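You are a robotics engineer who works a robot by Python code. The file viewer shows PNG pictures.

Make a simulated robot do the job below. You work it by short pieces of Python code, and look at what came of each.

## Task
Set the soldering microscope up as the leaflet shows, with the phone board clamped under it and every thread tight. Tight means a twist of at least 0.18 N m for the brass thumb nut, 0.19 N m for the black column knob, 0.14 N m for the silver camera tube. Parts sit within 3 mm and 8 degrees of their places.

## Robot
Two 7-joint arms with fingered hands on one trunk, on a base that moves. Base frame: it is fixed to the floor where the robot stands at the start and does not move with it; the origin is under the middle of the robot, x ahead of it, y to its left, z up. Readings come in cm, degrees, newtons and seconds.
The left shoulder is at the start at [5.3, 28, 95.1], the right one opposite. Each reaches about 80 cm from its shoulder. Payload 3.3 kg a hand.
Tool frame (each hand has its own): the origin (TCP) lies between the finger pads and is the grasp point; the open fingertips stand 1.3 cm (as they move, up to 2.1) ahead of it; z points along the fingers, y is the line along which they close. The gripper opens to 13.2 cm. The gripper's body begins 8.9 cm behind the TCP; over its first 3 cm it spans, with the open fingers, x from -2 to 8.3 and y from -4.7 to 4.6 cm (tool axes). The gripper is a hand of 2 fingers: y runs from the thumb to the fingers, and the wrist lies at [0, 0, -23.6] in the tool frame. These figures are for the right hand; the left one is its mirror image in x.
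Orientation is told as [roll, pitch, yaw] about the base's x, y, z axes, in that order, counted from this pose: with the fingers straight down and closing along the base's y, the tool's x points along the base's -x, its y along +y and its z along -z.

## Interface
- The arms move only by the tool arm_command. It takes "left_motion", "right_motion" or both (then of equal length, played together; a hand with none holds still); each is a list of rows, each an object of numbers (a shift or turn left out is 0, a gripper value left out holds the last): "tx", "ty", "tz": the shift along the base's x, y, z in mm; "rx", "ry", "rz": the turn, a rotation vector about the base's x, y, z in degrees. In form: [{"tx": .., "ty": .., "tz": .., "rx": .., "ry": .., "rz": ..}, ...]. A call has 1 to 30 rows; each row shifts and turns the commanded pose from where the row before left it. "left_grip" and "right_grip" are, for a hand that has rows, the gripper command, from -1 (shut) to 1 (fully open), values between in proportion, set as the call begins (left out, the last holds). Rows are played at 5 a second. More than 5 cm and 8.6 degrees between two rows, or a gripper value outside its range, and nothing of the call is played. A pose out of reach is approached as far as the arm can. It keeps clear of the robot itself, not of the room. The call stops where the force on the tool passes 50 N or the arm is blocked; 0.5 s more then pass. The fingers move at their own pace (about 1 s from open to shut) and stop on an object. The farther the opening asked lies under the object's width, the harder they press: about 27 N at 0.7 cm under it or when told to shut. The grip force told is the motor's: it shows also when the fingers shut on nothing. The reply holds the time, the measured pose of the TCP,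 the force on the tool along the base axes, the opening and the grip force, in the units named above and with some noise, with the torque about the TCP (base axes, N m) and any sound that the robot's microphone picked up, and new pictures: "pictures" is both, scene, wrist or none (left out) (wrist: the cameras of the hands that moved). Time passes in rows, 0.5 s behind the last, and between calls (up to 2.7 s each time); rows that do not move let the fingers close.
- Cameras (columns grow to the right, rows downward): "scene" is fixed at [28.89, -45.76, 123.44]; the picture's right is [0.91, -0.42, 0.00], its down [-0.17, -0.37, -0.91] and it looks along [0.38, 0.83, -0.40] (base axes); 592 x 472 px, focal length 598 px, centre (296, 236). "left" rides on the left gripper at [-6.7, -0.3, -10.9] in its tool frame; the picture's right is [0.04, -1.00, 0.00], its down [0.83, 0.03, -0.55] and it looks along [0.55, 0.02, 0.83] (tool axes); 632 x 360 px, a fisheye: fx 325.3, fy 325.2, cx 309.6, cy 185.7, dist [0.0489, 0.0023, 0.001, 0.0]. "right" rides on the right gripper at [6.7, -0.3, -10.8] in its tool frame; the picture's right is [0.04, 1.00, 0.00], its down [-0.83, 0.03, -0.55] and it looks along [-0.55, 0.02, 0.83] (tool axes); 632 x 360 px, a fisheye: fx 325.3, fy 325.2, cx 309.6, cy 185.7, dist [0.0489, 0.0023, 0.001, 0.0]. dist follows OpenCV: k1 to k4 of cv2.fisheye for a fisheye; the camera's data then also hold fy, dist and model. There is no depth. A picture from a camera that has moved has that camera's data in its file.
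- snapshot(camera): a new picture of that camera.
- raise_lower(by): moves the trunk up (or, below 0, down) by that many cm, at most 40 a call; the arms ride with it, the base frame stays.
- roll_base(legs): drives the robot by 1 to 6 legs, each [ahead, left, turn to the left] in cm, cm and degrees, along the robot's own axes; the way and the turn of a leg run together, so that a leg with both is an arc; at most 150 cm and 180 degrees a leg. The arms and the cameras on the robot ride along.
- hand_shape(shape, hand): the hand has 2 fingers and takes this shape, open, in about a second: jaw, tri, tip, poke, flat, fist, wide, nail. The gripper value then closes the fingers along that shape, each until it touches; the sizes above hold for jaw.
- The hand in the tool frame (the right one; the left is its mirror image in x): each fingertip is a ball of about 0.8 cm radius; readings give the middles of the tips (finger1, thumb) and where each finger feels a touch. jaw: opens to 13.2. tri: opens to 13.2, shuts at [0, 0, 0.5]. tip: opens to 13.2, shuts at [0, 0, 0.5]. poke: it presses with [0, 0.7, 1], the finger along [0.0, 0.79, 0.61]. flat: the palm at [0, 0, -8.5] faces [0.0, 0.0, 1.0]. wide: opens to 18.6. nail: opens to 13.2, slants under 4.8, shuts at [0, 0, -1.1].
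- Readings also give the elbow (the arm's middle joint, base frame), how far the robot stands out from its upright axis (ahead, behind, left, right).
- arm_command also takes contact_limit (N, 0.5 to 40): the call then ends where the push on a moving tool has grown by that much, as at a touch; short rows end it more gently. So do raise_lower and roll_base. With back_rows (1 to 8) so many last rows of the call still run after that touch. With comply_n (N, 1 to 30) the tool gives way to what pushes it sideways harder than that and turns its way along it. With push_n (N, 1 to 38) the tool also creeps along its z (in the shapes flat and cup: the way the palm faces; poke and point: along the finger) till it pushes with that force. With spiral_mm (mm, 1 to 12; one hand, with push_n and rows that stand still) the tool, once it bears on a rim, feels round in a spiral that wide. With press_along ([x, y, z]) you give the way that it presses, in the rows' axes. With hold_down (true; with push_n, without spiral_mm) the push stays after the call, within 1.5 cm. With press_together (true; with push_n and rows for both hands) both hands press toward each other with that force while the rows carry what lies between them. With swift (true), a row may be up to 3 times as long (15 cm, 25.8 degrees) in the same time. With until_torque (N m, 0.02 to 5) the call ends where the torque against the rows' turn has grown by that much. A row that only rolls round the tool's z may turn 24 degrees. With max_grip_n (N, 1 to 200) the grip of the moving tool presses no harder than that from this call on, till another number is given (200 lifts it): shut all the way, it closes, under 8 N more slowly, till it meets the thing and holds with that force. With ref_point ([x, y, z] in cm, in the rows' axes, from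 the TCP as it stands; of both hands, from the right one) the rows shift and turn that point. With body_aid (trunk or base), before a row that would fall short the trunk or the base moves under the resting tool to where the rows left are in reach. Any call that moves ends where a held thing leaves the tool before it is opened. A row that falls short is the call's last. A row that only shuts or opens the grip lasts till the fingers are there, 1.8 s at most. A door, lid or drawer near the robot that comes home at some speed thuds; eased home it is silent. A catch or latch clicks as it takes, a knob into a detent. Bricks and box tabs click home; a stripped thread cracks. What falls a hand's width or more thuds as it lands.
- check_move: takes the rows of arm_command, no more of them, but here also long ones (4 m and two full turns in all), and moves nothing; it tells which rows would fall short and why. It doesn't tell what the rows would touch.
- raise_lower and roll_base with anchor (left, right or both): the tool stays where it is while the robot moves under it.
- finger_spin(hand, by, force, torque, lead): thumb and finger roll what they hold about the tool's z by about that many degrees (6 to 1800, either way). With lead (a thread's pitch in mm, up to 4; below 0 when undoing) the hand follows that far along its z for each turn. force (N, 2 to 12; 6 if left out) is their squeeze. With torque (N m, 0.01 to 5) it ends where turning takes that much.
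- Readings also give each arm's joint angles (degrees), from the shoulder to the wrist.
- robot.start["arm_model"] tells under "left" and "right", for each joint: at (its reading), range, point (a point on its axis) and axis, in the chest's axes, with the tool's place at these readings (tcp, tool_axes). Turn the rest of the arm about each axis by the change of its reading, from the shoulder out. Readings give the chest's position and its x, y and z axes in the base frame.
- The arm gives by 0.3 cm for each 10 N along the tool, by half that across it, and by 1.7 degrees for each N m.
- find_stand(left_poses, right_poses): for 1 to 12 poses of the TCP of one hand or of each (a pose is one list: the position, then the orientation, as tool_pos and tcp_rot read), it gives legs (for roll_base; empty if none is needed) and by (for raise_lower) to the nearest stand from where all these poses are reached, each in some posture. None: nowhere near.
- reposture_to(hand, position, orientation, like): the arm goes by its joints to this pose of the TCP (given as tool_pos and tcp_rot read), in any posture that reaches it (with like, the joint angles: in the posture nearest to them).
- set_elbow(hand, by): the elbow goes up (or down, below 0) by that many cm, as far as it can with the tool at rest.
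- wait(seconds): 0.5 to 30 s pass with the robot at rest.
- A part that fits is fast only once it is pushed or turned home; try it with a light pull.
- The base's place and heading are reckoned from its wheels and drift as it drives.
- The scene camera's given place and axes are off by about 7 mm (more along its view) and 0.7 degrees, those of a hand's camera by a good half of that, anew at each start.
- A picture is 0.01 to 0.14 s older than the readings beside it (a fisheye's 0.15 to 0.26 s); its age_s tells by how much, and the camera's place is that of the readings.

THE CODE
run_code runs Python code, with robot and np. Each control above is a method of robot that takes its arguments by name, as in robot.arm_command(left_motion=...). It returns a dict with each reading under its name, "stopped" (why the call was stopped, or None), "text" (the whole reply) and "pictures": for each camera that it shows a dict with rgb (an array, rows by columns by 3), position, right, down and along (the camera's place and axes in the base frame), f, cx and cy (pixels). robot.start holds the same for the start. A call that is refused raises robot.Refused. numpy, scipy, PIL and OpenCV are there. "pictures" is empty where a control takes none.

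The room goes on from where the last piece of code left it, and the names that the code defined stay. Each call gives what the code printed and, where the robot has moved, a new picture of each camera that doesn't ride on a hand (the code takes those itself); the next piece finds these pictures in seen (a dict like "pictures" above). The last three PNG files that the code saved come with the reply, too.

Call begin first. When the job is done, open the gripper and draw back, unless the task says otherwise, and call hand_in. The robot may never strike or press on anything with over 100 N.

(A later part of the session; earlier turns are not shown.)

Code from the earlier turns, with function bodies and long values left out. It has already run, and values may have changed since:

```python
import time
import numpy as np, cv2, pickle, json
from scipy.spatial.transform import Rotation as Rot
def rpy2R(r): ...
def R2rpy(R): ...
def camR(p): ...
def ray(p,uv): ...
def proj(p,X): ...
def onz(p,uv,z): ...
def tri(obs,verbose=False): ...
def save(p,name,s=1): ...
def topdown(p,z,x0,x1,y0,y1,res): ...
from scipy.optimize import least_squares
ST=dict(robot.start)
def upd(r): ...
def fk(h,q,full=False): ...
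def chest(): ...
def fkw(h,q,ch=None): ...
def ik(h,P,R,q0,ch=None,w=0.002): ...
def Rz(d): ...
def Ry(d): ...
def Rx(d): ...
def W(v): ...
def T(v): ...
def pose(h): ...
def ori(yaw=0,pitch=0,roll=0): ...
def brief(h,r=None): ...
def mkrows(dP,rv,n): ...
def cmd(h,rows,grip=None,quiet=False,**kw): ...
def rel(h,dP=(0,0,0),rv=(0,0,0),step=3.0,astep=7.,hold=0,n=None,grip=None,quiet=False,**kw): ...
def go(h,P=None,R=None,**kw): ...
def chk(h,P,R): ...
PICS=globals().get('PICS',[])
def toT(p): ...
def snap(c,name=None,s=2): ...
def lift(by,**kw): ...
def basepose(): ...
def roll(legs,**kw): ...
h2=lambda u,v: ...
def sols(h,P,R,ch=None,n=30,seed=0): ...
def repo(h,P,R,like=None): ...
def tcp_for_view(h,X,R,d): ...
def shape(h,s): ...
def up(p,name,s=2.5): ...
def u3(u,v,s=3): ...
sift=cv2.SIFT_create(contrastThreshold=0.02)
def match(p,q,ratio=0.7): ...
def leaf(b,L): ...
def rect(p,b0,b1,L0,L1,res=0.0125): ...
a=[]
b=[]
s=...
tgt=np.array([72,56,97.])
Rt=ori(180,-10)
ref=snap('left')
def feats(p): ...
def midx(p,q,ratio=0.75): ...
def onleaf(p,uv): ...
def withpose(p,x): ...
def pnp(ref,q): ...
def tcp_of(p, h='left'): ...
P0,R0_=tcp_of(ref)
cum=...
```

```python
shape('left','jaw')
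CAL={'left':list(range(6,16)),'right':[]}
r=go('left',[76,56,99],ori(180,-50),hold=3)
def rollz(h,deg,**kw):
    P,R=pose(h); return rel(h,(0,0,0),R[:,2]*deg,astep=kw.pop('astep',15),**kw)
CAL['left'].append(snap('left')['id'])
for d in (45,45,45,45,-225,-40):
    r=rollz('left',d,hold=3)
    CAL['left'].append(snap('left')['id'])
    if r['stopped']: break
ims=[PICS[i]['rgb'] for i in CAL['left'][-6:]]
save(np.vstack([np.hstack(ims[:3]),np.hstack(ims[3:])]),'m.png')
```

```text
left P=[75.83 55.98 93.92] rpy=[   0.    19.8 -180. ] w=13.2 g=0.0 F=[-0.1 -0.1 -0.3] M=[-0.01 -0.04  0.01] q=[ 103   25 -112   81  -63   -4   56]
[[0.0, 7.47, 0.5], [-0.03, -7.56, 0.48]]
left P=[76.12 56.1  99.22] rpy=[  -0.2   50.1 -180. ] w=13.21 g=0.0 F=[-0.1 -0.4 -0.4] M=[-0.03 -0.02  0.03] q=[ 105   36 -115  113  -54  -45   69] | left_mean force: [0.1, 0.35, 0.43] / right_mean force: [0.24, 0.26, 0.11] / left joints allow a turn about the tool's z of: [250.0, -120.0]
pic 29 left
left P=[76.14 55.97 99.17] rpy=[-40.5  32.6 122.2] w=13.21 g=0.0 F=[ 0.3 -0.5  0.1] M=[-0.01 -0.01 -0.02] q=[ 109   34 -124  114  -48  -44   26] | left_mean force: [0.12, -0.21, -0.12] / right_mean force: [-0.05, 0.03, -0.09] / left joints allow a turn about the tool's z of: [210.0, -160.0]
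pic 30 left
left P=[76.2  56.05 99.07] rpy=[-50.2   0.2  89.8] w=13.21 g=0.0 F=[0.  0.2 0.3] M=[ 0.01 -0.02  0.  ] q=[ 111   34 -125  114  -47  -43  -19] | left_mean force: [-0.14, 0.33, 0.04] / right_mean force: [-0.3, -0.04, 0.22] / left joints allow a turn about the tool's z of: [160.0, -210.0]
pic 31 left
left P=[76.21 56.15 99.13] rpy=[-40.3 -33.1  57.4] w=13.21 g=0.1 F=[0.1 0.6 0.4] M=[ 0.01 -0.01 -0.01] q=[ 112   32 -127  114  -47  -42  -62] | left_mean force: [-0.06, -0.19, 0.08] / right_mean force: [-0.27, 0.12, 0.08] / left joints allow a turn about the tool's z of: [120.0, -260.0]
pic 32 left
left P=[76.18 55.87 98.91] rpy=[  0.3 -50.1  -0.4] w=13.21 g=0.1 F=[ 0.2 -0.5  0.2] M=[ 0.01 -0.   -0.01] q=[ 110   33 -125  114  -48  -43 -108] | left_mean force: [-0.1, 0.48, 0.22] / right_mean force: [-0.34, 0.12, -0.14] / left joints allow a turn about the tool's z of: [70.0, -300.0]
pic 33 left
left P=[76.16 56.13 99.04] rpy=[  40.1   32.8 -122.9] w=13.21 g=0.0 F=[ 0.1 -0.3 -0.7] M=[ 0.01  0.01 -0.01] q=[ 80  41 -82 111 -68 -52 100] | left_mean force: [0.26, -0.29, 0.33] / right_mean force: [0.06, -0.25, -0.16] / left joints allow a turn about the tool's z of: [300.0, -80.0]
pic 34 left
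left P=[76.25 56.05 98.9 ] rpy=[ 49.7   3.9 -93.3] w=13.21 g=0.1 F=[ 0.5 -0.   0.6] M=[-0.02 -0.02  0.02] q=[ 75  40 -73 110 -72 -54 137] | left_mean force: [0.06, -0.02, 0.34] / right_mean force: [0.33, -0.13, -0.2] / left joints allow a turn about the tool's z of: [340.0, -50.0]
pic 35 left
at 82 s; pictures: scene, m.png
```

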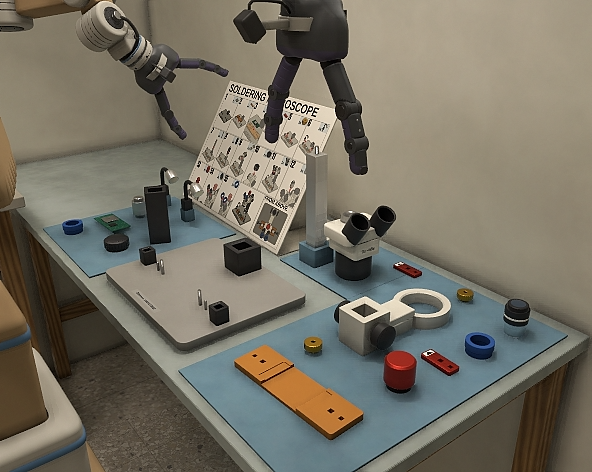

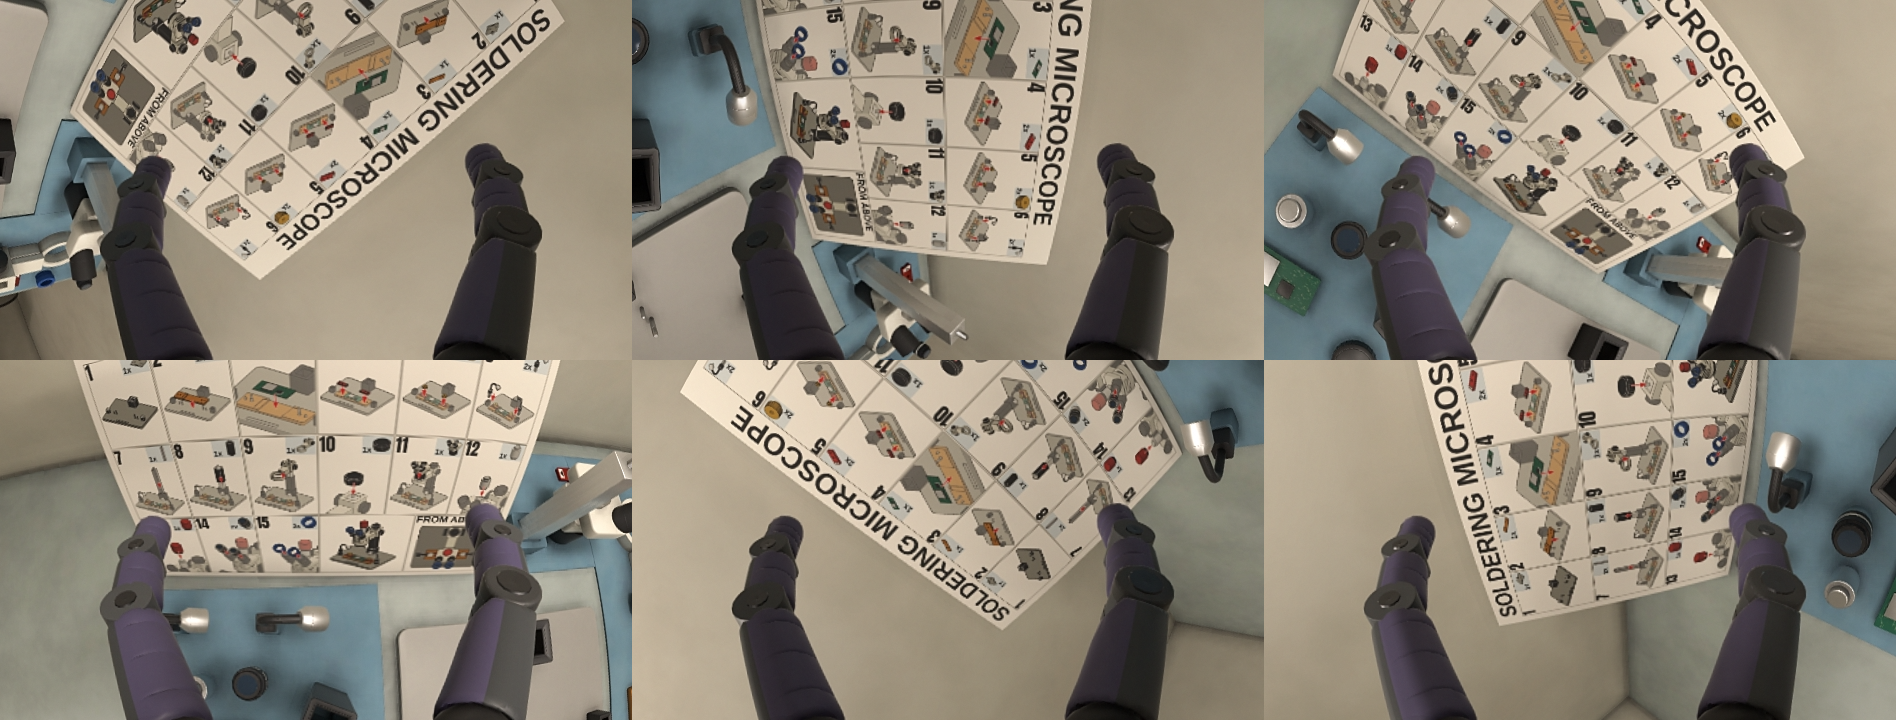

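```python
r=rollz('left',85,hold=1)
C0=leaf(56,16)
for R,d in [(Rz(-30)@ori(180,-30),27),(Rz(-45)@ori(180,0),28),(ori(180,0),29),(Rz(35)@ori(180,0),29),(Rz(30)@ori(180,-30),28),(ori(180,-5,25),28),(ori(180,-5,-25),28)]:
    P=tcp_for_view('left',C0,R,d); print(P)
    if P[2]<93: P[2]=93
    r=go('left',P,R,hold=3); CAL['left'].append(snap('left')['id'])
    if r['stopped']: break
r=go('left',[56,62,102],ori(180))
ims=[PICS[i]['rgb'] for i in CAL['left'][-6:]]
save(np.vstack([np.hstack(ims[:3]),np.hstack(ims[3:])]),'m.png')
```

```text
left P=[76.17 56.14 98.99] rpy=[ -0.6  49.9 179.4] w=13.21 g=0.0 F=[-0.8  0.2 -0.1] M=[ 0.02 -0.02 -0.01] q=[ 86  41 -90 111 -64 -51  57] | left joints allow a turn about the tool's z of: [250.0, -130.0]
[77.37 62.65 92.38]
left P=[77.46 62.56 93.1 ] rpy=[  0.7  30.2 150.6] w=13.21 g=0.1 F=[0.5 0.7 0. ] M=[-0.02 -0.02  0.03] q=[ 86  47 -93  81 -53  -3   2] | left_mean force: [-0.09, 0.18, -0.08] / right_mean force: [0.02, -0.2, 0.05] / left joints allow a turn about the tool's z of: [190.0, -190.0]
pic 36 left
[82.44 62.34 98.85]
left P=[80.59 62.47 96.82] rpy=[ -0.7  10.  140. ] w=13.21 g=0.0 F=[-0.3  0.6  0.3] M=[-0.02 -0.01  0.02] q=[ 101    8 -143   28  -56   51   -5] | left hand out of reach, approached as far as the arm can: row 4 (row 4: joint 3 at its end (1 is at the shoulder); short by 1.1 cm and 5.0 degrees) / left joints allow a turn about the tool's z of: [170.0, -180.0]
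pic 37 left
[79.15 56.28 99.69]
left P=[80.11 60.69 97.59] rpy=[  0.2   7.6 150. ] w=13.21 g=0.1 F=[-0.  -0.6  0.1] M=[ 0.01 -0.02 -0.02] q=[ 100    3 -146   22  -61   55    3] | left hand out of reach, approached as far as the arm can: row 2 (row 2: joint 3 at its end (1 is at the shoulder); short by 0.4 cm and 3.0 degrees) / left joints allow a turn about the tool's z of: [180.0, -170.0]
pic 38 left
[80.67 50.92 99.69]
left P=[80.09 59.82 97.77] rpy=[  0.5   7.2 156.7] w=13.21 g=0.0 F=[-0.3  0.1 -0.3] M=[ 0.03  0.   -0.02] q=[ 102    3 -145   26  -60   53   13] | left hand out of reach, approached as far as the arm can: row 2 (row 2: joint 3 at its end (1 is at the shoulder); short by 1.0 cm and 7.0 degrees) / left joints allow a turn about the tool's z of: [190.0, -160.0]
pic 39 left
[76.35 49.34 92.83]
left P=[76.32 49.35 92.99] rpy=[  -0.1   30.4 -150.2] w=13.21 g=0.0 F=[-0.1 -0.1  0.7] M=[-0.01 -0.01 -0.01] q=[  98    2 -114   70  -75  -15   99] | left_mean force: [-0.05, -0.11, 0.14] / right_mean force: [0.06, 0.27, -0.09] / left joints allow a turn about the tool's z of: [290.0, -80.0]
pic 40 left
[78.74 50.96 96.99]
left P=[77.85 49.96 95.16] rpy=[ -14.9   18.8 -167.5] w=13.21 g=0.3 F=[-0.2 -0.1 -0.2] M=[-0.03 -0.02 -0.05] q=[  98  -16 -131   29  -77   17   62] | left hand out of reach, approached as far as the arm can: row 4 (row 4: the arm can't take that pose from this posture; short by 0.8 cm and 6.0 degrees) / left joints allow a turn about the tool's z of: [250.0, 0.0]
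pic 41 left
[78.76 61.51 96.77]
left P=[78.77 61.78 96.55] rpy=[  24.8    4.9 -180. ] w=13.21 g=0.1 F=[ 0.8 -0.7 -0.6] M=[-0.05  0.01  0.  ] q=[  97   16 -139   24  -48   67   33] | left_mean force: [-0.03, 0.3, 0.46] / right_mean force: [0.03, 0.11, 0.21] / left joints allow a turn about the tool's z of: [220.0, -140.0]
pic 42 left
left P=[ 55.78  61.66 102.19] rpy=[   0.     0.2 -180. ] w=13.21 g=0.0 F=[ 0.  -0.4 -0.2] M=[ 0.03  0.01 -0.01] q=[ 129   44 -120  121  -74   21   74] | left joints allow a turn about the tool's z of: [250.0, -100.0]
at 99 s; pictures: scene, m.png
```

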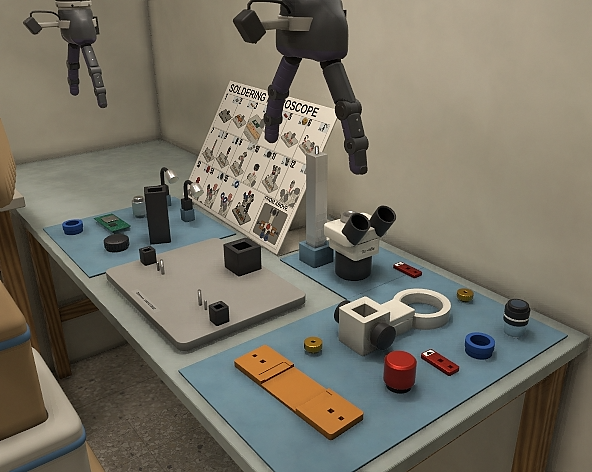

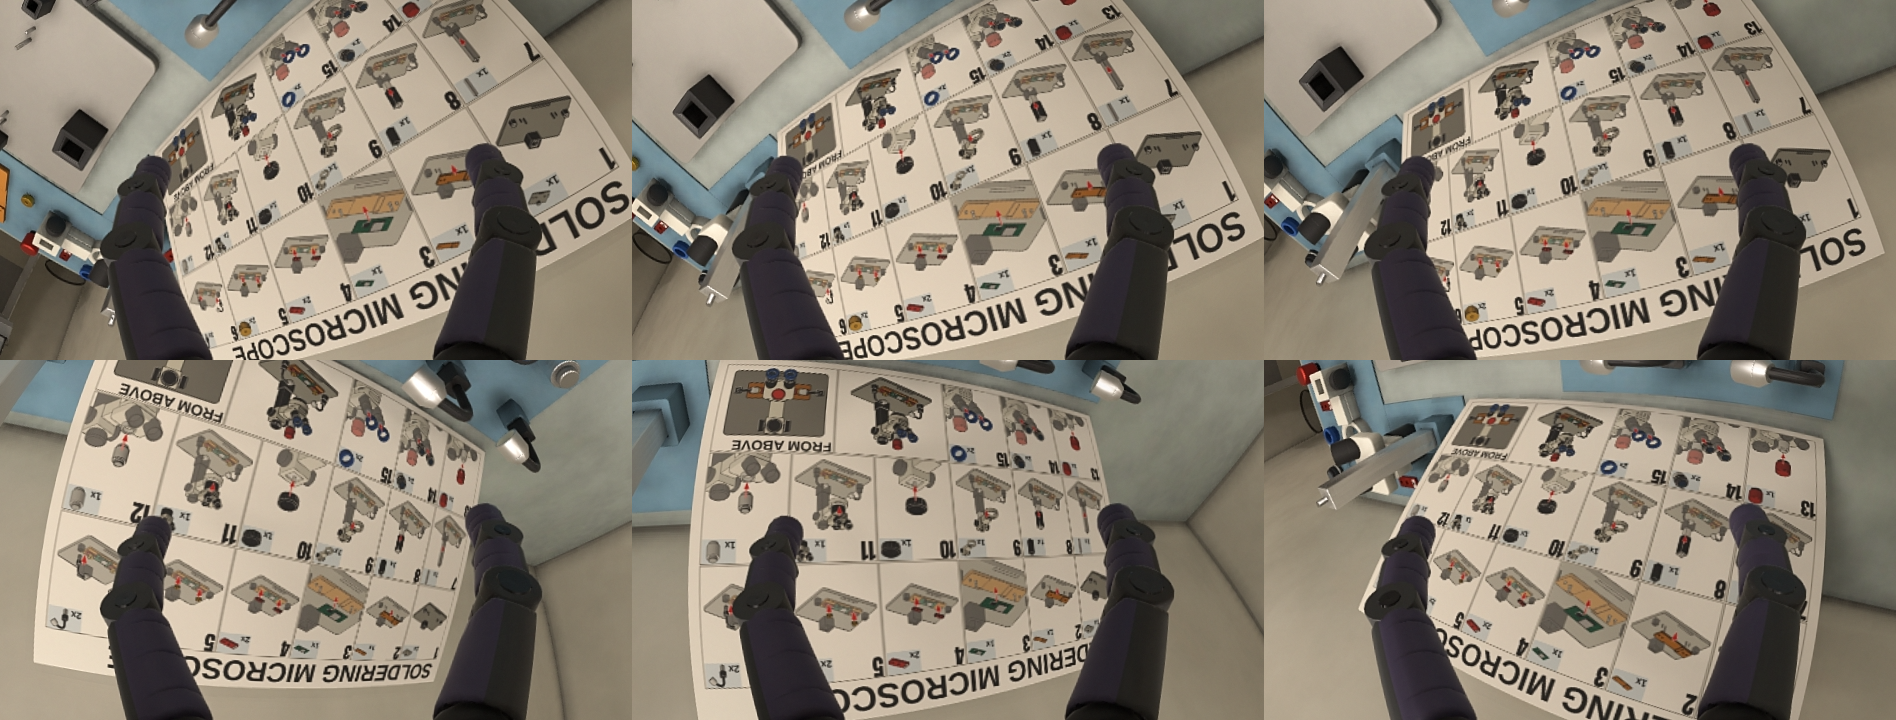

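```python
def bad(r): return bool(r['stopped']) or 'out of reach' in r['text']
r=go('left',[52,72,104],ori(180))
r=go('right',[62,20,105],Rz(15)@ori(0,-25))
r=go('right',[73,45,100],Rz(25)@ori(0,-50),hold=3)
CAL['right'].append(snap('right')['id'])
print(r['text'])
```

```text
left P=[ 52.05  72.33 104.04] rpy=[  0.1  -0.2 179.9] w=13.21 g=0.1 F=[0.2 0.3 0.1] M=[-0.01 -0.06 -0.01] q=[ 144   62 -131  123  -84   23   53] | left joints allow a turn about the tool's z of: [220.0, -110.0]
right P=[ 61.88  20.29 105.11] rpy=[  0.2 -25.   15.1] w=13.17 g=0.0 F=[ 0.2 -0.  -0.6] M=[ 0.05 -0.    0.01] q=[ 127   16 -110  123  -64   -1   91] | right joints allow a turn about the tool's z of: [80.0, -270.0]
right P=[ 72.26  43.45 100.03] rpy=[  0.1 -48.3  24.2] w=13.17 g=0.1 F=[ 0.3  0.1 -0.5] M=[ 0.    0.   -0.01] q=[ 102  -17 -108   76  -53  -30   67] | right hand out of reach, approached as far as the arm can: row 10 (row 10: the arm would meet the robot's body; short by 1.7 cm and 2.0 degrees) / right joints allow a turn about the tool's z of: [180.0, 0.0]
pic 43 right
time_s: 105.9
left_tool_pos: [34.51, 82.02, 103.94]
left_tcp_rot: [0.1, -0.2, -167.2]
left_contact_force: [-0.2, 0.1, 0.5]
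left_ft_torque: [0.02, 0.03, -0.01]
left_gripper_width: 13.21
left_grasp_force: 0.1
left_shape: jaw
left_fingertips: [[-0.09, 7.37, 0.52], [0.02, -7.44, 0.55]]
left_joint angles: [145.0, 61.3, -132.5, 123.4, -83.3, 23.2, 54.0]
left_elbow: [15.35, 89.94, 135.09]
right_tool_pos: [60.74, 58.49, 100.03]
right_tcp_rot: [0.1, -48.3, 37.1]
right_contact_force: [0.3, 0.2, -0.5]
right_ft_torque: [0.0, 0.0, -0.01]
right_gripper_width: 13.17
right_grasp_force: 0.1
right_shape: jaw
right_fingertips: [[-0.02, 7.39, 0.49], [-0.02, -7.43, 0.54]]
right_joint angles: [101.8, -16.8, -108.5, 76.0, -53.4, -30.0, 66.8]
right_elbow: [46.51, 25.75, 127.84]
right hand out of reach, approached as far as the arm can: row 10 (row 10: the arm would meet the robot's body; short by 1.7 cm and 2.0 degrees)
right joints allow a turn about the tool's z of: [180.0, 0.0]
trunk travel left (down, up): [-51.8, 24.3]
robot x, y, heading: [14.4, 35.78, 13.1]
stands out: [55.2, 30.5, 60.2, 34.2]
chest position: [14.99, 36.24, 123.57]
chest axes: [[0.9743, 0.2246, -0.0192], [-0.2247, 0.9744, -0.0023], [0.0182, 0.0066, 0.9998]]
at 106 s; pictures: scene
```

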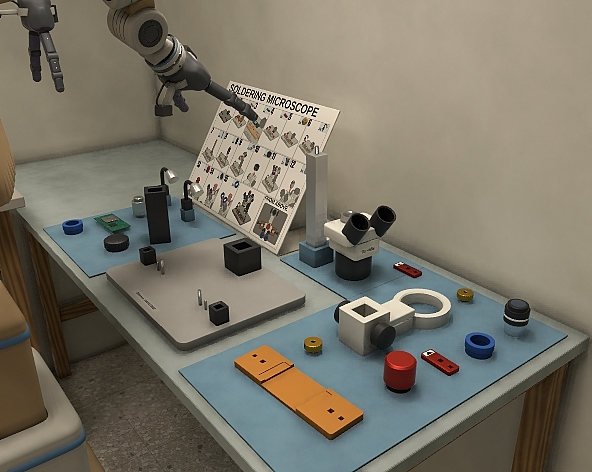

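```python
r=go('right',[74,41,99],Rz(30)@ori(0,-48),hold=3); CAL['right'].append(snap('right')['id'])
for d in (45,45,45,45,-225,-40,85):
    r=rollz('right',d,hold=3)
    CAL['right'].append(snap('right')['id'])
    if bad(r): break
ims=[PICS[i]['rgb'] for i in CAL['right'][-6:]]
if len(ims)==6: save(np.vstack([np.hstack(ims[:3]),np.hstack(ims[3:])]),'m.png')
```

```text
right P=[74.13 40.94 99.22] rpy=[ -0.1 -48.2  30.2] w=13.17 g=0.0 F=[ 0.1 -0.6  0.6] M=[-0.03 -0.   -0.02] q=[ 101   -8 -112   81  -43  -28   57] | left_mean force: [0.21, -0.21, 0.15] / right_mean force: [-0.38, -0.2, -0.18] / right joints allow a turn about the tool's z of: [210.0, -50.0]
pic 44 right
right P=[74.27 41.   98.96] rpy=[ 38.4 -31.9 -26.6] w=13.17 g=0.0 F=[-0.4 -0.6  0.1] M=[ 0.01 -0.01  0.01] q=[ 92  -5 -98  79 -50 -36  90] | left_mean force: [-0.08, 0.03, -0.09] / right_mean force: [0.21, 0.01, -0.35] / right joints allow a turn about the tool's z of: [170.0, -100.0]
pic 45 right
right P=[74.1  40.99 98.95] rpy=[ 48.2   0.  -59.9] w=13.17 g=0.0 F=[-0.7  0.1  0.3] M=[ 0.02 -0.02  0.02] q=[ 81  -3 -82  78 -55 -45 120] | left_mean force: [0.14, -0.2, -0.01] / right_mean force: [0.14, -0.09, -0.19] / right joints allow a turn about the tool's z of: [120.0, -140.0]
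pic 46 right
right P=[74.14 40.91 98.99] rpy=[ 38.1  31.8 -94. ] w=13.17 g=0.0 F=[-0.2 -0.1 -0.3] M=[-0.03  0.01 -0.03] q=[ 70  -4 -67  78 -56 -55 150] | left_mean force: [0.01, -0.09, -0.39] / right_mean force: [0.67, -0.05, 0.19] / right joints allow a turn about the tool's z of: [80.0, -190.0]
pic 47 right
right P=[74.13 40.91 98.98] rpy=[   0.5   47.9 -150. ] w=13.17 g=0.1 F=[-0.3  0.2  0.5] M=[-0.05  0.01  0.  ] q=[ 49 -10 -44  81 -37 -73 150] | left_mean force: [0.28, 0.23, 0.14] / right_mean force: [0.28, 0.02, 0.82] / right joints allow a turn about the tool's z of: [20.0, -280.0]
pic 48 right
right P=[74.14 40.96 99.03] rpy=[-38.4 -31.4  85.8] w=13.17 g=0.1 F=[ 0.2 -0.1 -0.5] M=[ 0.   -0.03  0.01] q=[ 101   -9 -112   80  -44  -28   12] | left_mean force: [-0.06, -0.29, 0.05] / right_mean force: [0.42, -0.1, 0.09] / right joints allow a turn about the tool's z of: [240.0, -50.0]
pic 49 right
right P=[74.14 40.93 99.04] rpy=[-47.9  -3.1 116.3] w=13.17 g=0.1 F=[-1.   0.7  0.2] M=[0.04 0.01 0.  ] q=[ 106  -12 -119   81  -40  -25  -22] | left_mean force: [-0.24, 0.33, 0.08] / right_mean force: [-0.09, 0.06, -0.05] / right joints allow a turn about the tool's z of: [270.0, -30.0]
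pic 50 right
right P=[74.16 41.08 99.15] rpy=[ -0.8 -47.7  30.4] w=13.17 g=0.1 F=[ 0.4  0.5 -0.4] M=[ 0.02 -0.01 -0.01] q=[ 89  -5 -92  78 -54 -38  40] | left_mean force: [-0.02, -0.23, 0.28] / right_mean force: [0.18, 0.16, 0.07] / right joints allow a turn about the tool's z of: [180.0, -110.0]
pic 51 right
at 120 s; pictures: scene, m.png
```

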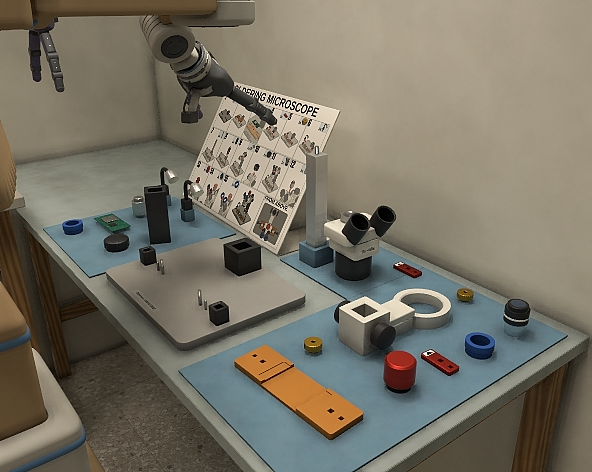

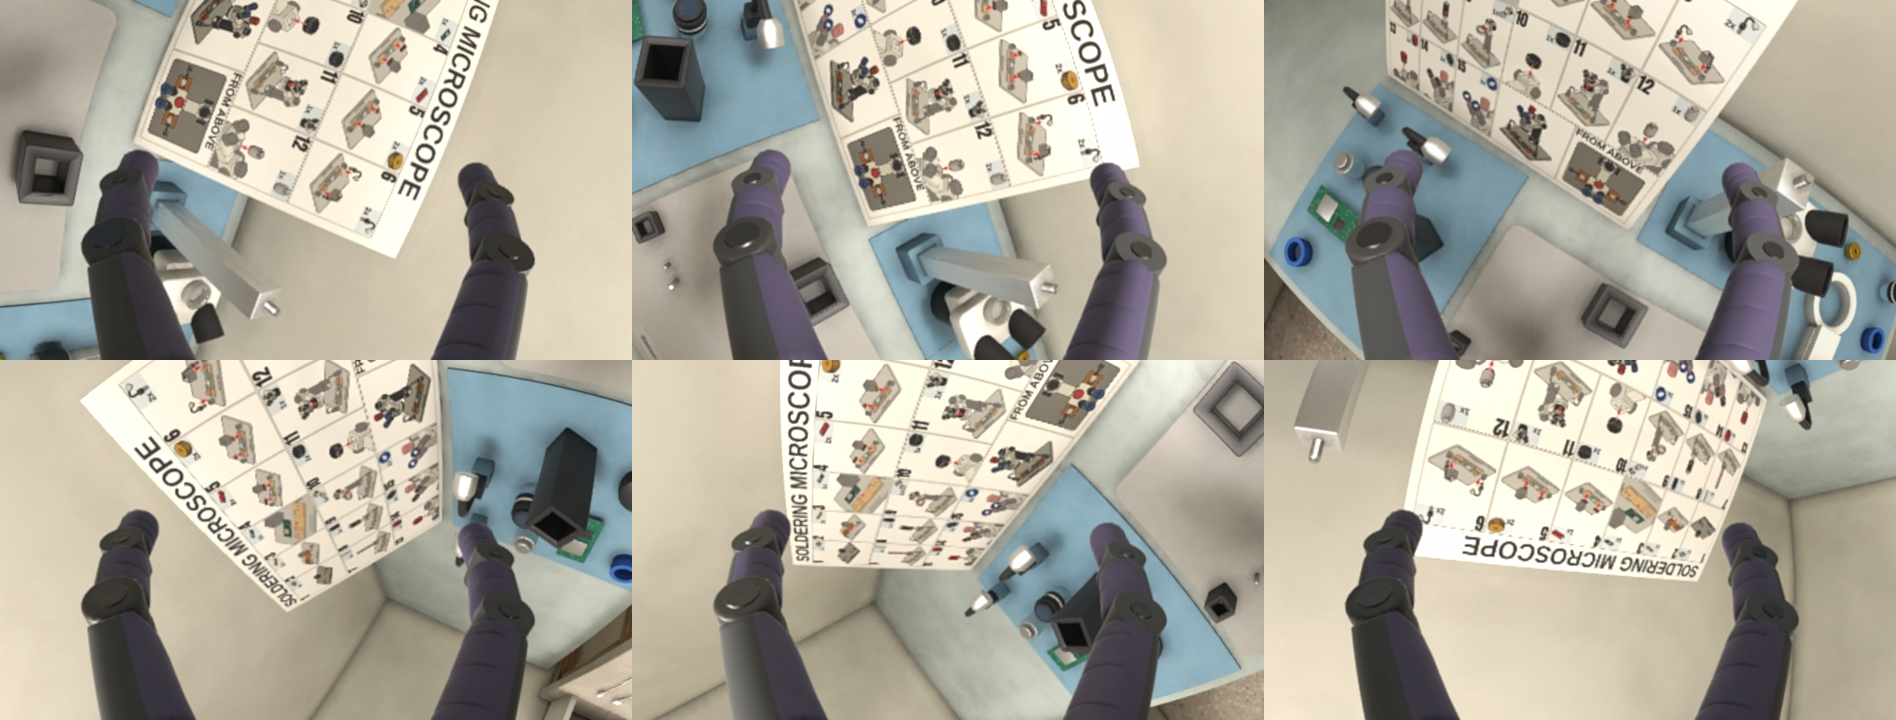

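```python
for P,R in [([74,39,94],Rz(25)@ori(0,-25)),([70,36,92],Rz(30)@ori(0,-5)),([70,36,92],ori(0,-5)),([68,36,90],ori(65,0)),([64,30,92],ori(20,0))]:
    r=go('right',P,R,hold=3); CAL['right'].append(snap('right')['id'])
    if bad(r): break
r=go('right',[58,10,100],ori(0))
# ---- leaflet feature tracks
RES=0.06; B0,B1,L0,L1=35,78,0,31
def rectg(p):
    im=rect(p,B0,B1,L0,L1,RES); g=cv2.cvtColor(im,cv2.COLOR_RGB2GRAY).astype(np.float32); return g
def px2bl(x,y): return B1-x*RES,L1-y*RES
def track(refs,ids):
    obs=[]; pts_=[]
    for rid in refs:
        g0=rectg(PICS[rid]); g0s=cv2.GaussianBlur(g0,(0,0),1.2)
        cs=cv2.goodFeaturesToTrack(g0s,250,0.03,18).reshape(-1,2).astype(int)
        keep=[]
        for x,y in cs:
            b,L=px2bl(x,y); uv=proj(PICS[rid],leaf(b,L))
            if 37.5<b<75.5 and 1.5<L<29 and 15<uv[1]<345 and (200<uv[0]<420 or (uv[1]<170 and 130<uv[0]<520)) and 14<y<g0.shape[0]-15 and 14<x<g0.shape[1]-15: keep.append((x,y))
        base=len(pts_); pts_+=[px2bl(x,y) for x,y in keep]
        for i in ids:
            p=PICS[i]; g=cv2.GaussianBlur(rectg(p),(0,0),1.2); H=12; S=22
            for k,(x,y) in enumerate(keep):
                if y-H-S<0 or x-H-S<0 or y+H+S+1>g.shape[0] or x+H+S+1>g.shape[1]: continue
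                t=g0s[y-H:y+H+1,x-H:x+H+1]; w=g[y-H-S:y+H+S+1,x-H-S:x+H+S+1]
                m=cv2.matchTemplate(w,t,cv2.TM_CCOEFF_NORMED); yy,xx=np.unravel_index(m.argmax(),m.shape)
                if m.max()<0.9 or min(yy,xx)==0 or max(yy,xx)==2*S: continue
                sub=lambda a,b,c:0.5*(a-c)/(a-2*b+c)
                dx=xx-S+sub(*m[yy,xx-1:xx+2]); dy=yy-S+sub(*m[yy-1:yy+2,xx])
                uv=proj(p,leaf(*px2bl(x+dx,y+dy)))
                if 10<uv[0]<622 and 10<uv[1]<350: obs.append((i,base+k,uv[0],uv[1]))
    return np.array(pts_),np.array(obs)
LPTS,OBS=track([6,7],CAL['left']+CAL['right'])
print(len(LPTS),len(OBS),{i:int((OBS[:,0]==i).sum()) for i in CAL['left']+CAL['right']})
```

```text
right P=[74.23 39.19 94.87] rpy=[ -0.1 -28.8  25.4] w=13.17 g=0.1 F=[-0.6  0.  -0.2] M=[0.03 0.   0.  ] q=[ 89 -17 -90  48 -66 -19  35] | right hand out of reach, approached as far as the arm can: row 4 (row 4: the arm would meet the robot's body; short by 0.9 cm and 4.0 degrees) / right joints allow a turn about the tool's z of: [90.0, -10.0]
pic 52 right
right P=[57.88 10.06 99.99] rpy=[0.2 0.  0.1] w=13.17 g=0.0 F=[ 0.7 -0.5 -0.1] M=[-0.01  0.02  0.01] q=[ 120   28 -114  114  -70   19   84] | right joints allow a turn about the tool's z of: [90.0, -260.0]
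317 7943 {6: 299, 7: 304, 8: 260, 9: 137, 10: 185, 11: 189, 12: 167, 13: 178, 14: 165, 15: 301, 29: 154, 30: 220, 31: 242, 32: 284, 33: 236, 34: 176, 35: 183, 36: 291, 37: 286, 38: 293, 39: 282, 40: 272, 41: 291, 42: 281, 43: 229, 44: 235, 45: 187, 46: 189, 47: 177, 48: 213, 49: 253, 50: 255, 51: 235, 52: 294}
at 125 s; pictures: scene
```

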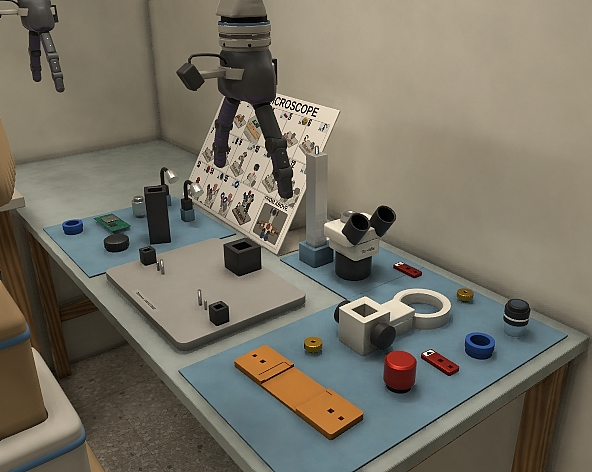

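```python
from scipy.sparse import lil_matrix
ids=CAL['left']+CAL['right']; idx={i:k for k,i in enumerate(ids)}
NI=len(ids); NP=len(LPTS)
def applymount(p,m,noise=None):
    q=dict(p); C=camR(p)
    pos=p['position']+C.T@m[:3]; C=Rot.from_rotvec(m[3:6],degrees=True).as_matrix()@C
    if noise is not None:
        M=Rot.from_rotvec(noise[3:],degrees=True).as_matrix(); t=p['pose'][0]
        pos=t+M@(pos-t)+noise[:3]; C=C@M.T
    q['position']=pos; q['right'],q['down'],q['along']=C
    return q
oi=OBS[:,0].astype(int); op=OBS[:,1].astype(int); ouv=OBS[:,2:]
sel=[np.where(oi==i)[0] for i in ids]
SIG=np.array([.08]*3+[.15]*3)
def unpack(x): return x[:12].reshape(2,6),x[12:15],x[15:15+6*NI].reshape(NI,6),x[15+6*NI:].reshape(NP,2)
def pts3(pl,d):
    b=LPTS[:,0]+d[:,0]; L=LPTS[:,1]+d[:,1]
    return np.stack([80.42+pl[0]+(b-56)*(0.0305+pl[1]/20)+(0.499+pl[2]/20)*L,b,72.5+0.867*L],-1)
def res(x):
    m,pl,nz,d=unpack(x); X=pts3(pl,d); out=np.zeros((len(OBS),2))
    for k,i in enumerate(ids):
        p=PICS[i]; q=applymount(p,m[0 if p['cam']=='left' else 1],nz[k]); out[sel[k]]=proj(q,X[op[sel[k]]])-ouv[sel[k]]
    e=np.linalg.norm(out,axis=1,keepdims=True)/0.3
    out=out/0.3*np.sqrt(2*(np.sqrt(1+e**2)-1))/np.maximum(e,1e-9)
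    return np.r_[out.ravel(),(nz/SIG).ravel(),(m/np.array([.4]*3+[.5]*3)).ravel()]
n=15+6*NI+2*NP; J=lil_matrix((2*len(OBS)+6*NI+12,n),dtype=int)
for j in range(len(OBS)):
    k=idx[oi[j]]; c=0 if PICS[oi[j]]['cam']=='left' else 6
    cols=list(range(c,c+6))+[12,13,14]+list(range(15+6*k,21+6*k))+[15+6*NI+2*op[j],16+6*NI+2*op[j]]
    J[2*j,cols]=1; J[2*j+1,cols]=1
for j in range(6*NI): J[2*len(OBS)+j,15+j]=1
for j in range(12): J[2*len(OBS)+6*NI+j,j]=1
from scipy.optimize._numdiff import approx_derivative, group_columns
import scipy.sparse as sp
Jc=J.tocsr(); groups=group_columns(Jc); x=np.zeros(n); t0=time.time()
for it in range(14):
    f=res(x); Jm=approx_derivative(res,x,method='2-point',abs_step=1e-5,sparsity=(Jc,groups),f0=f)
    H=(Jm.T@Jm).toarray()+1e-4*np.eye(n); dx=-np.linalg.solve(H,Jm.T@f); x+=dx
    if it%3==0: print(it,(f**2).sum(),abs(dx).max(),time.time()-t0)
m,pl,nz,d=unpack(x); sd=np.sqrt(np.diag(np.linalg.inv(H)))
print(m.round(3).tolist()); print(sd[:12].round(3).tolist(),pl); print(nz.std(0).round(3).tolist()); print(np.median(abs(res(x)[:2*len(OBS)]))*0.3)
print(np.c_[ids,nz])
```

```text
0 165792.8199743008 1.5898686880913855 0.15795660018920898
3 89886.93524158375 0.8737610454066738 0.5768580436706543
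6 29006.938228839936 0.38878666963988945 0.9805793762207031
9 8182.736797430272 0.1894949686533693 1.38918137550354
12 1781.0016566073693 0.1182569044879698 1.8071532249450684
[[-0.357, 0.205, -0.352, -0.135, -0.055, 0.026], [0.035, -0.117, -0.129, -0.192, -0.102, 0.047]]
[0.025, 0.028, 0.058, 0.041, 0.044, 0.067, 0.031, 0.042, 0.067, 0.051, 0.062, 0.073] [-0.78  0.02  0.04]
[0.071, 0.068, 0.069, 0.088, 0.102, 0.096]
0.048113057006831016
[[ 6.    0.03  0.01  0.05 -0.   -0.01  0.04]
 [ 7.   -0.04  0.11 -0.08 -0.06  0.09  0.05]
 [ 8.   -0.09 -0.08 -0.06 -0.04 -0.01 -0.02]
 [ 9.    0.07 -0.07 -0.07 -0.02  0.07 -0.01]
 [10.    0.06 -0.04  0.05 -0.03  0.01  0.02]
 [11.   -0.01  0.07 -0.    0.04  0.03  0.04]
 [12.    0.06 -0.06  0.02  0.01 -0.07  0.05]
 [13.    0.06  0.15 -0.12 -0.   -0.07  0.02]
 [14.    0.03 -0.03 -0.09 -0.15 -0.01  0.02]
 [15.    0.09  0.04  0.07 -0.06  0.21  0.06]
 [29.   -0.09  0.1   0.07  0.05 -0.04  0.11]
 [30.    0.04  0.07 -0.04  0.12 -0.05  0.02]
 [31.   -0.03  0.05  0.02  0.07 -0.06 -0.04]
 [32.    0.07  0.04  0.04  0.06  0.06 -0.  ]
 [33.    0.07  0.02 -0.02  0.08  0.07 -0.02]
 [34.    0.04 -0.04  0.09 -0.04 -0.15  0.07]
 [35.    0.03 -0.11 -0.04  0.07 -0.09  0.08]
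 [36.    0.05 -0.03 -0.07 -0.01  0.02  0.02]
 [37.    0.13 -0.06  0.1   0.01 -0.07  0.06]
 [38.   -0.07 -0.15  0.01  0.08 -0.13  0.06]
 [39.    0.01  0.11  0.13  0.13 -0.12 -0.33]
 [40.   -0.03 -0.    0.15 -0.01 -0.09  0.05]
 [41.   -0.03 -0.08  0.03 -0.14  0.3   0.15]
 [42.   -0.12 -0.08  0.05 -0.02 -0.05 -0.04]
 [43.   -0.11  0.05 -0.13 -0.28  0.14  0.03]
 [44.    0.08  0.06  0.04 -0.05 -0.1   0.02]
 [45.   -0.06  0.01  0.03  0.11  0.1  -0.16]
 [46.    0.01 -0.05  0.03  0.05  0.12 -0.08]
 [47.   -0.22 -0.03 -0.01 -0.15 -0.12  0.19]
 [48.    0.01  0.04 -0.1  -0.07  0.04 -0.04]
 [49.    0.01  0.   -0.05 -0.05 -0.07  0.2 ]
 [50.   -0.02 -0.01  0.01 -0.01  0.16  0.01]
 [51.    0.03 -0.   -0.05  0.13  0.05 -0.15]
 [52.   -0.04  0.03 -0.03  0.08  0.06 -0.07]]
at 125 s; pictures: none, as the robot has not moved
```

```python
for it in range(30):
    f=res(x); Jm=approx_derivative(res,x,method='2-point',abs_step=1e-5,sparsity=(Jc,groups),f0=f)
    H=(Jm.T@Jm).toarray()+1e-4*np.eye(n); dx=-np.linalg.solve(H,Jm.T@f); x+=dx
print((f**2).sum(),abs(dx).max())
m,pl,nz,d=unpack(x); sd=np.sqrt(np.diag(np.linalg.inv(H)))
print(m.round(3).tolist()); print(sd[:12].round(3).tolist(),pl); print(nz.std(0).round(3).tolist()); print(np.median(abs(res(x)[:2*len(OBS)]))*0.3)
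print(nz[:24].mean(0),nz[24:].mean(0))
MOUNT={'left':m[0].copy(),'right':m[1].copy()}; LEAF3=pts3(pl,d); LEAFPL=pl.copy()
# nominal mounts in the tool frame (averaged)
NOM={}
for h in('left','right'):
    Rs=[camR(PICS[i])@PICS[i]['pose'][1] for i in CAL[h]]; ts=[PICS[i]['pose'][1].T@(PICS[i]['position']-PICS[i]['pose'][0]) for i in CAL[h]]
    U,_,V=np.linalg.svd(np.median(Rs,0)); NOM[h]=(U@V,np.median(ts,0)); print(h,np.round(NOM[h][0],4).tolist(),NOM[h][1].round(3).tolist(),np.std(ts,0),np.std(Rs,0).max()*57)
```

```text
1586.8042382744402 4.1025504785343416e-09
[[-0.357, 0.205, -0.352, -0.135, -0.054, 0.026], [0.035, -0.117, -0.129, -0.192, -0.102, 0.047]]
[0.025, 0.028, 0.058, 0.041, 0.044, 0.067, 0.031, 0.042, 0.067, 0.051, 0.062, 0.073] [-0.78  0.02  0.04]
[0.071, 0.068, 0.069, 0.088, 0.102, 0.096]
0.048129842142592895
[ 0.01 -0.    0.01  0.01 -0.01  0.02] [-0.03  0.01 -0.03 -0.02  0.04 -0.  ]
left [[0.041, -0.9992, -0.0005], [0.8325, 0.0344, -0.553], [0.5526, 0.0223, 0.8332]] [-6.659, -0.233, -10.836] [0.11 0.1  0.1 ] 0.07637966216266792
right [[0.0418, 0.9991, -0.0007], [-0.8322, 0.0344, -0.5534], [-0.5529, 0.0238, 0.8329]] [6.669, -0.349, -10.805] [0.16 0.16 0.06] 0.06935927192831645
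at 125 s; pictures: none, as the robot has not moved
```

```python
lib4=r'''
NOMT={'left':np.array([-6.665,-0.29,-10.82]),'right':np.array([6.665,-0.29,-10.82])}
def truemount(h):
    C,t=NOM[h][0],NOMT[h]; m=MOUNT[h]
    return Rot.from_rotvec(m[3:6],degrees=True).as_matrix()@C, t+C.T@m[:3]
def settool(p,P,R):
    q=dict(p); C,t=truemount(p['cam']); q['position']=P+R@t; q['right'],q['down'],q['along']=C@R.T; q['tool']=(P,R); return q
def fix(p):
    if p['cam']=='scene' or 'tool' in p: return p
    h=p['cam']; U,_,V=np.linalg.svd(camR(p).T@NOM[h][0]); Rc=U@V; Pc=p['position']-Rc@NOMT[h]
    P=(Pc+p['pose'][0])/2; R=Rot.from_matrix([Rc,p['pose'][1]]).mean().as_matrix()
    return settool(p,P,R)
def snap(c,name=None,s=2):
    p=toT(robot.snapshot(camera=c)['pictures'][c]); p['cam']=c
    if c!='scene': p['pose']=pose(c); p['w']=ST[c+'_gripper_width']; p['tips']=ST[c+'_fingertips']
    p['base']=ST['robot x, y, heading']; p['id']=len(PICS); p=fix(p); PICS.append(p)
    if name: save(p,name,s)
    print('pic',p['id'],c)
    return p
def intool(p): return settool(p,np.zeros(3),np.eye(3))
'''
open('lib4.py','w').write(lib4); exec(lib4)
for i in range(len(PICS)): PICS[i]=fix(PICS[i])
r=go('right',[50,2,92],ori(100),hold=3); pa=snap('right','a.png')
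r=go('right',[56,16,90],ori(100),hold=3); 
r=rel('right',rv=[0,0,60],hold=3); pb=snap('right','b.png')
```

```text
right P=[50.07  2.05 92.03] rpy=[  0.1   0.1 100. ] w=13.17 g=0.0 F=[-0.7 -0.3 -0.1] M=[-0.01  0.03  0.01] q=[ 114   46 -126  134  -66   -1  -17] | left_mean force: [-0.07, 0.02, -0.06] / right_mean force: [0.27, 0.13, -0.22] / right joints allow a turn about the tool's z of: [180.0, -150.0]
pic 53 right
right P=[55.86 15.98 89.93] rpy=[  0.1   0.1 100. ] w=13.17 g=0.0 F=[-0.7  0.9  0.4] M=[0.   0.02 0.02] q=[ 105   16 -118  111  -63    4   -7] | left_mean force: [-0.07, -0.23, 0.38] / right_mean force: [0.37, 0.24, -0.08] / right joints allow a turn about the tool's z of: [180.0, -170.0]
right P=[55.89 16.14 90.04] rpy=[ -0.1  -0.1 160.1] w=13.17 g=0.1 F=[-0.5 -0.4  0.6] M=[ 0.   -0.04 -0.01] q=[ 110   14 -123  112  -57    6  -65] | left_mean force: [-0.28, 0.04, 0.05] / right_mean force: [-0.04, 0.23, -0.1] / right joints allow a turn about the tool's z of: [240.0, -110.0]
pic 54 right
at 133 s; pictures: scene, a.png, b.png
```

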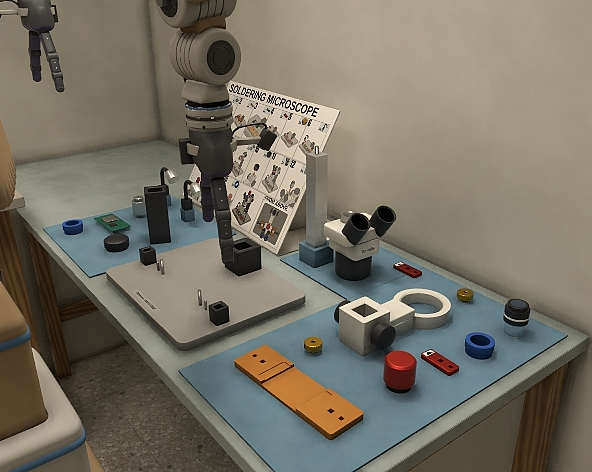

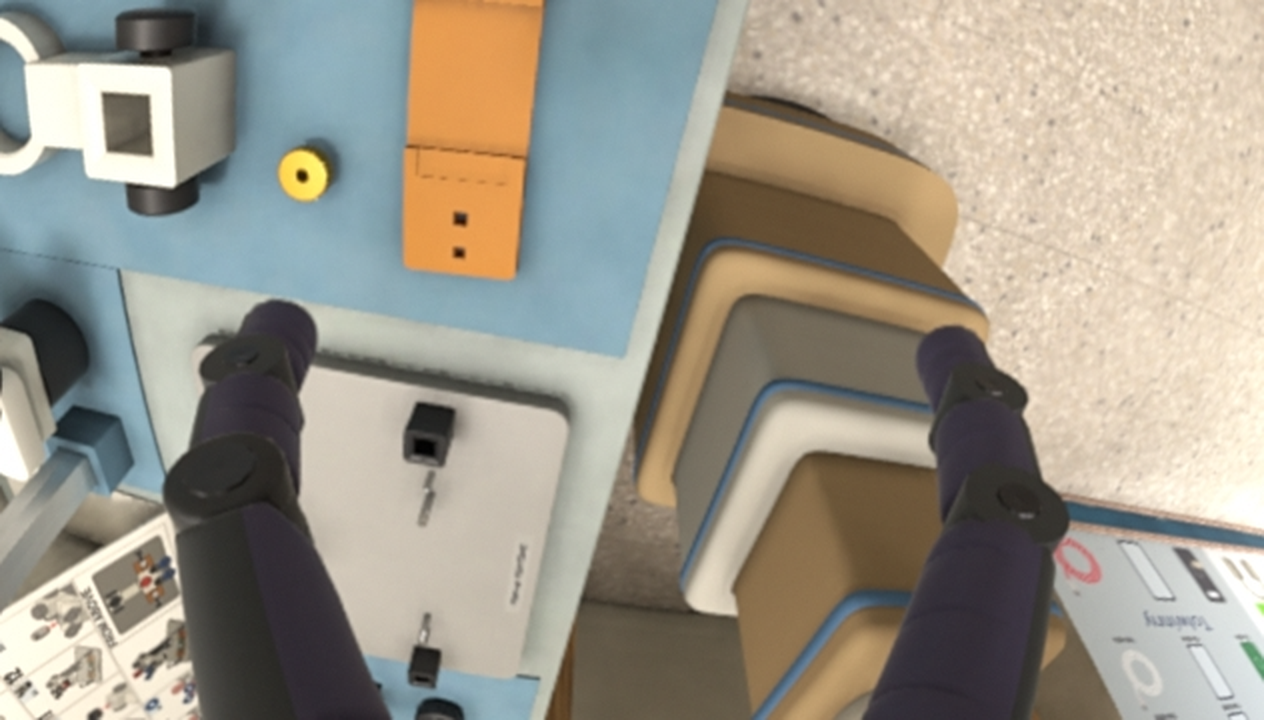

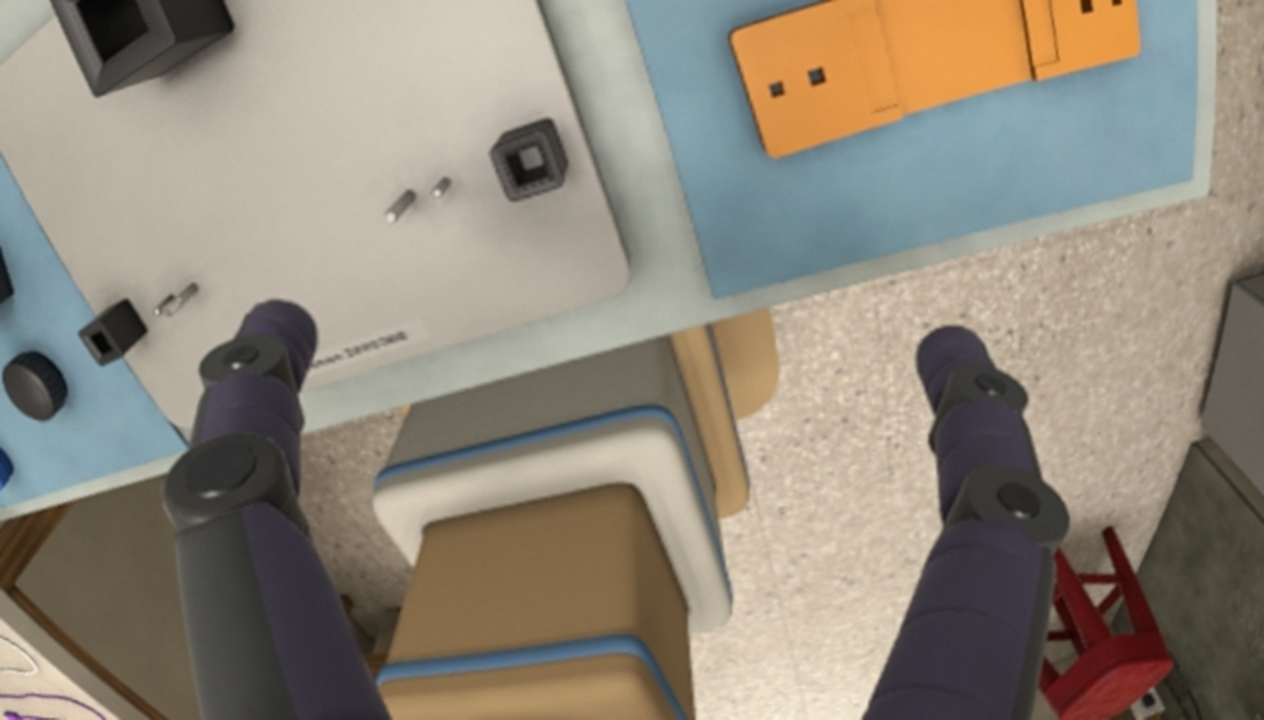

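```python
tri([(pa,h2(772,388)),(pb,h2(668,416))],True)
tri([(pa,h2(683,582)),(pb,h2(380,478))],True)
tri([(pa,h2(850,602)),(pb,h2(638,648))],True)
tri([(pa,h2(803,456)),(pb,h2(634,486))],True)
tri([(pa,h2(626,358)),(pb,h2(715,297))],True)
tri([(pa,h2(459,253)),(pb,h2(777,89))],True)
tri([(pa,h2(460,219)),(pb,h2(817,76))],True)
print(onz(pb,h2(600,349),72.3),onz(pa,h2(640,380),72.3),onz(pa,h2(712,246),44),basepose())
```

```text
[34.6  19.21 64.02] [[0.2, 0.3], [0.1, -0.4]]
[34.34 43.76 62.76] [[0.2, 0.4], [0.1, -0.5]]
[31.39 22.75 80.43] [[0.1, 0.2], [0.0, -0.2]]
[31.35 22.78 66.89] [[0.1, 0.2], [0.0, -0.2]]
[47.05 13.96 72.13] [[-0.5, -0.5], [-0.2, 0.8]]
[56.61  9.03 73.38] [[0.1, 0.1], [0.0, -0.2]]
[56.75  7.23 73.38] [[0.1, 0.1], [0.1, -0.2]]
[46.05 20.29 72.3 ] [45.91 15.18 72.3 ] [37.46 16.72 44.  ] [22.02 31.66  0.2 ]
at 133 s; pictures: none, as the robot has not moved
```

```python
SV=[]
for P,R in [([58,28,86],ori(90)),([56,32,86],ori(0)),([56,22,84],ori(0)),([56,8,84],ori(0)),([56,-6,84],ori(0)),([56,1,80],ori(0)),([57,0,84],ori(-90))]:
    r=go('right',P,R,hold=3)
    if bad(r): break
    SV.append(snap('right'))
def mosaic(ps,name='m.png',cols=3):
    ims=[p['rgb'] if isinstance(p,dict) else p for p in ps]
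    while len(ims)%cols: ims.append(np.zeros_like(ims[0]))
    save(np.vstack([np.hstack(ims[i:i+cols]) for i in range(0,len(ims),cols)]),name)
mosaic(SV)
```

```text
right P=[58.04 27.98 85.98] rpy=[-0.1  0.1 90. ] w=13.17 g=0.1 F=[ 0.1  0.4 -0.8] M=[0.02 0.02 0.02] q=[  95   -7 -114   82  -66    7    0] | left_mean force: [-0.05, 0.23, 0.1] / right_mean force: [-0.16, 0.15, 0.17] / right joints allow a turn about the tool's z of: [180.0, -140.0]
pic 55 right
right P=[55.89 31.86 85.89] rpy=[-0.2  0.3  0.1] w=13.17 g=0.1 F=[ 0.1 -1.  -1.1] M=[-0.01  0.   -0.03] q=[  90  -13 -108   76  -73    4   90] | left_mean force: [0.08, -0.12, -0.02] / right_mean force: [-0.35, -0.19, 0.01] / right joints allow a turn about the tool's z of: [90.0, -90.0]
pic 56 right
right P=[55.91 22.03 84.17] rpy=[0.  0.  0.2] w=13.17 g=0.0 F=[ 0.2 -0.9  0.4] M=[0.01 0.01 0.  ] q=[  92    6 -113   97  -67   -2   90] | left_mean force: [0.14, 0.33, 0.12] / right_mean force: [0.1, -0.04, 0.11] / right joints allow a turn about the tool's z of: [80.0, -280.0]
pic 57 right
right P=[56.09  7.89 84.  ] rpy=[ 0.4  0.  -0.3] w=13.17 g=0.1 F=[ 0.6 -0.6  0.5] M=[-0.02 -0.03  0.  ] q=[  94   32 -118  110  -63   -7   76] | left_mean force: [0.4, 0.15, 0.24] / right_mean force: [-0.27, 0.09, 0.23] / right joints allow a turn about the tool's z of: [100.0, -250.0]
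pic 58 right
right P=[56.05 -5.93 83.83] rpy=[-0.3 -0.3 -0.3] w=13.17 g=0.0 F=[-0.4  0.9 -1.3] M=[ 0.01 -0.    0.01] q=[  95   54 -121  106  -62   -6   51] | left_mean force: [-0.05, -0.1, -0.23] / right_mean force: [0.09, -0.22, -0.19] / right joints allow a turn about the tool's z of: [120.0, -220.0]
pic 59 right
right P=[55.92  0.94 79.9 ] rpy=[-0.1  0.2  0.1] w=13.17 g=0.0 F=[ 0.1 -0.   0.2] M=[-0.04  0.02  0.  ] q=[  88   42 -119  105  -61  -10   60] | left_mean force: [-0.04, 0.05, -0.05] / right_mean force: [0.21, 0.4, -0.44] / right joints allow a turn about the tool's z of: [110.0, -240.0]
pic 60 right
right P=[57.18  0.08 84.04] rpy=[ -0.1  -0.1 -89.7] w=13.17 g=0.0 F=[ 0.4  0.3 -0.6] M=[ 0.02  0.01 -0.01] q=[  89   46 -108  107  -72   -7  150] | left_mean force: [0.05, 0.14, 0.03] / right_mean force: [0.07, 0.27, 0.1] / right joints allow a turn about the tool's z of: [20.0, -330.0]
pic 61 right
at 151 s; pictures: scene, m.png
```

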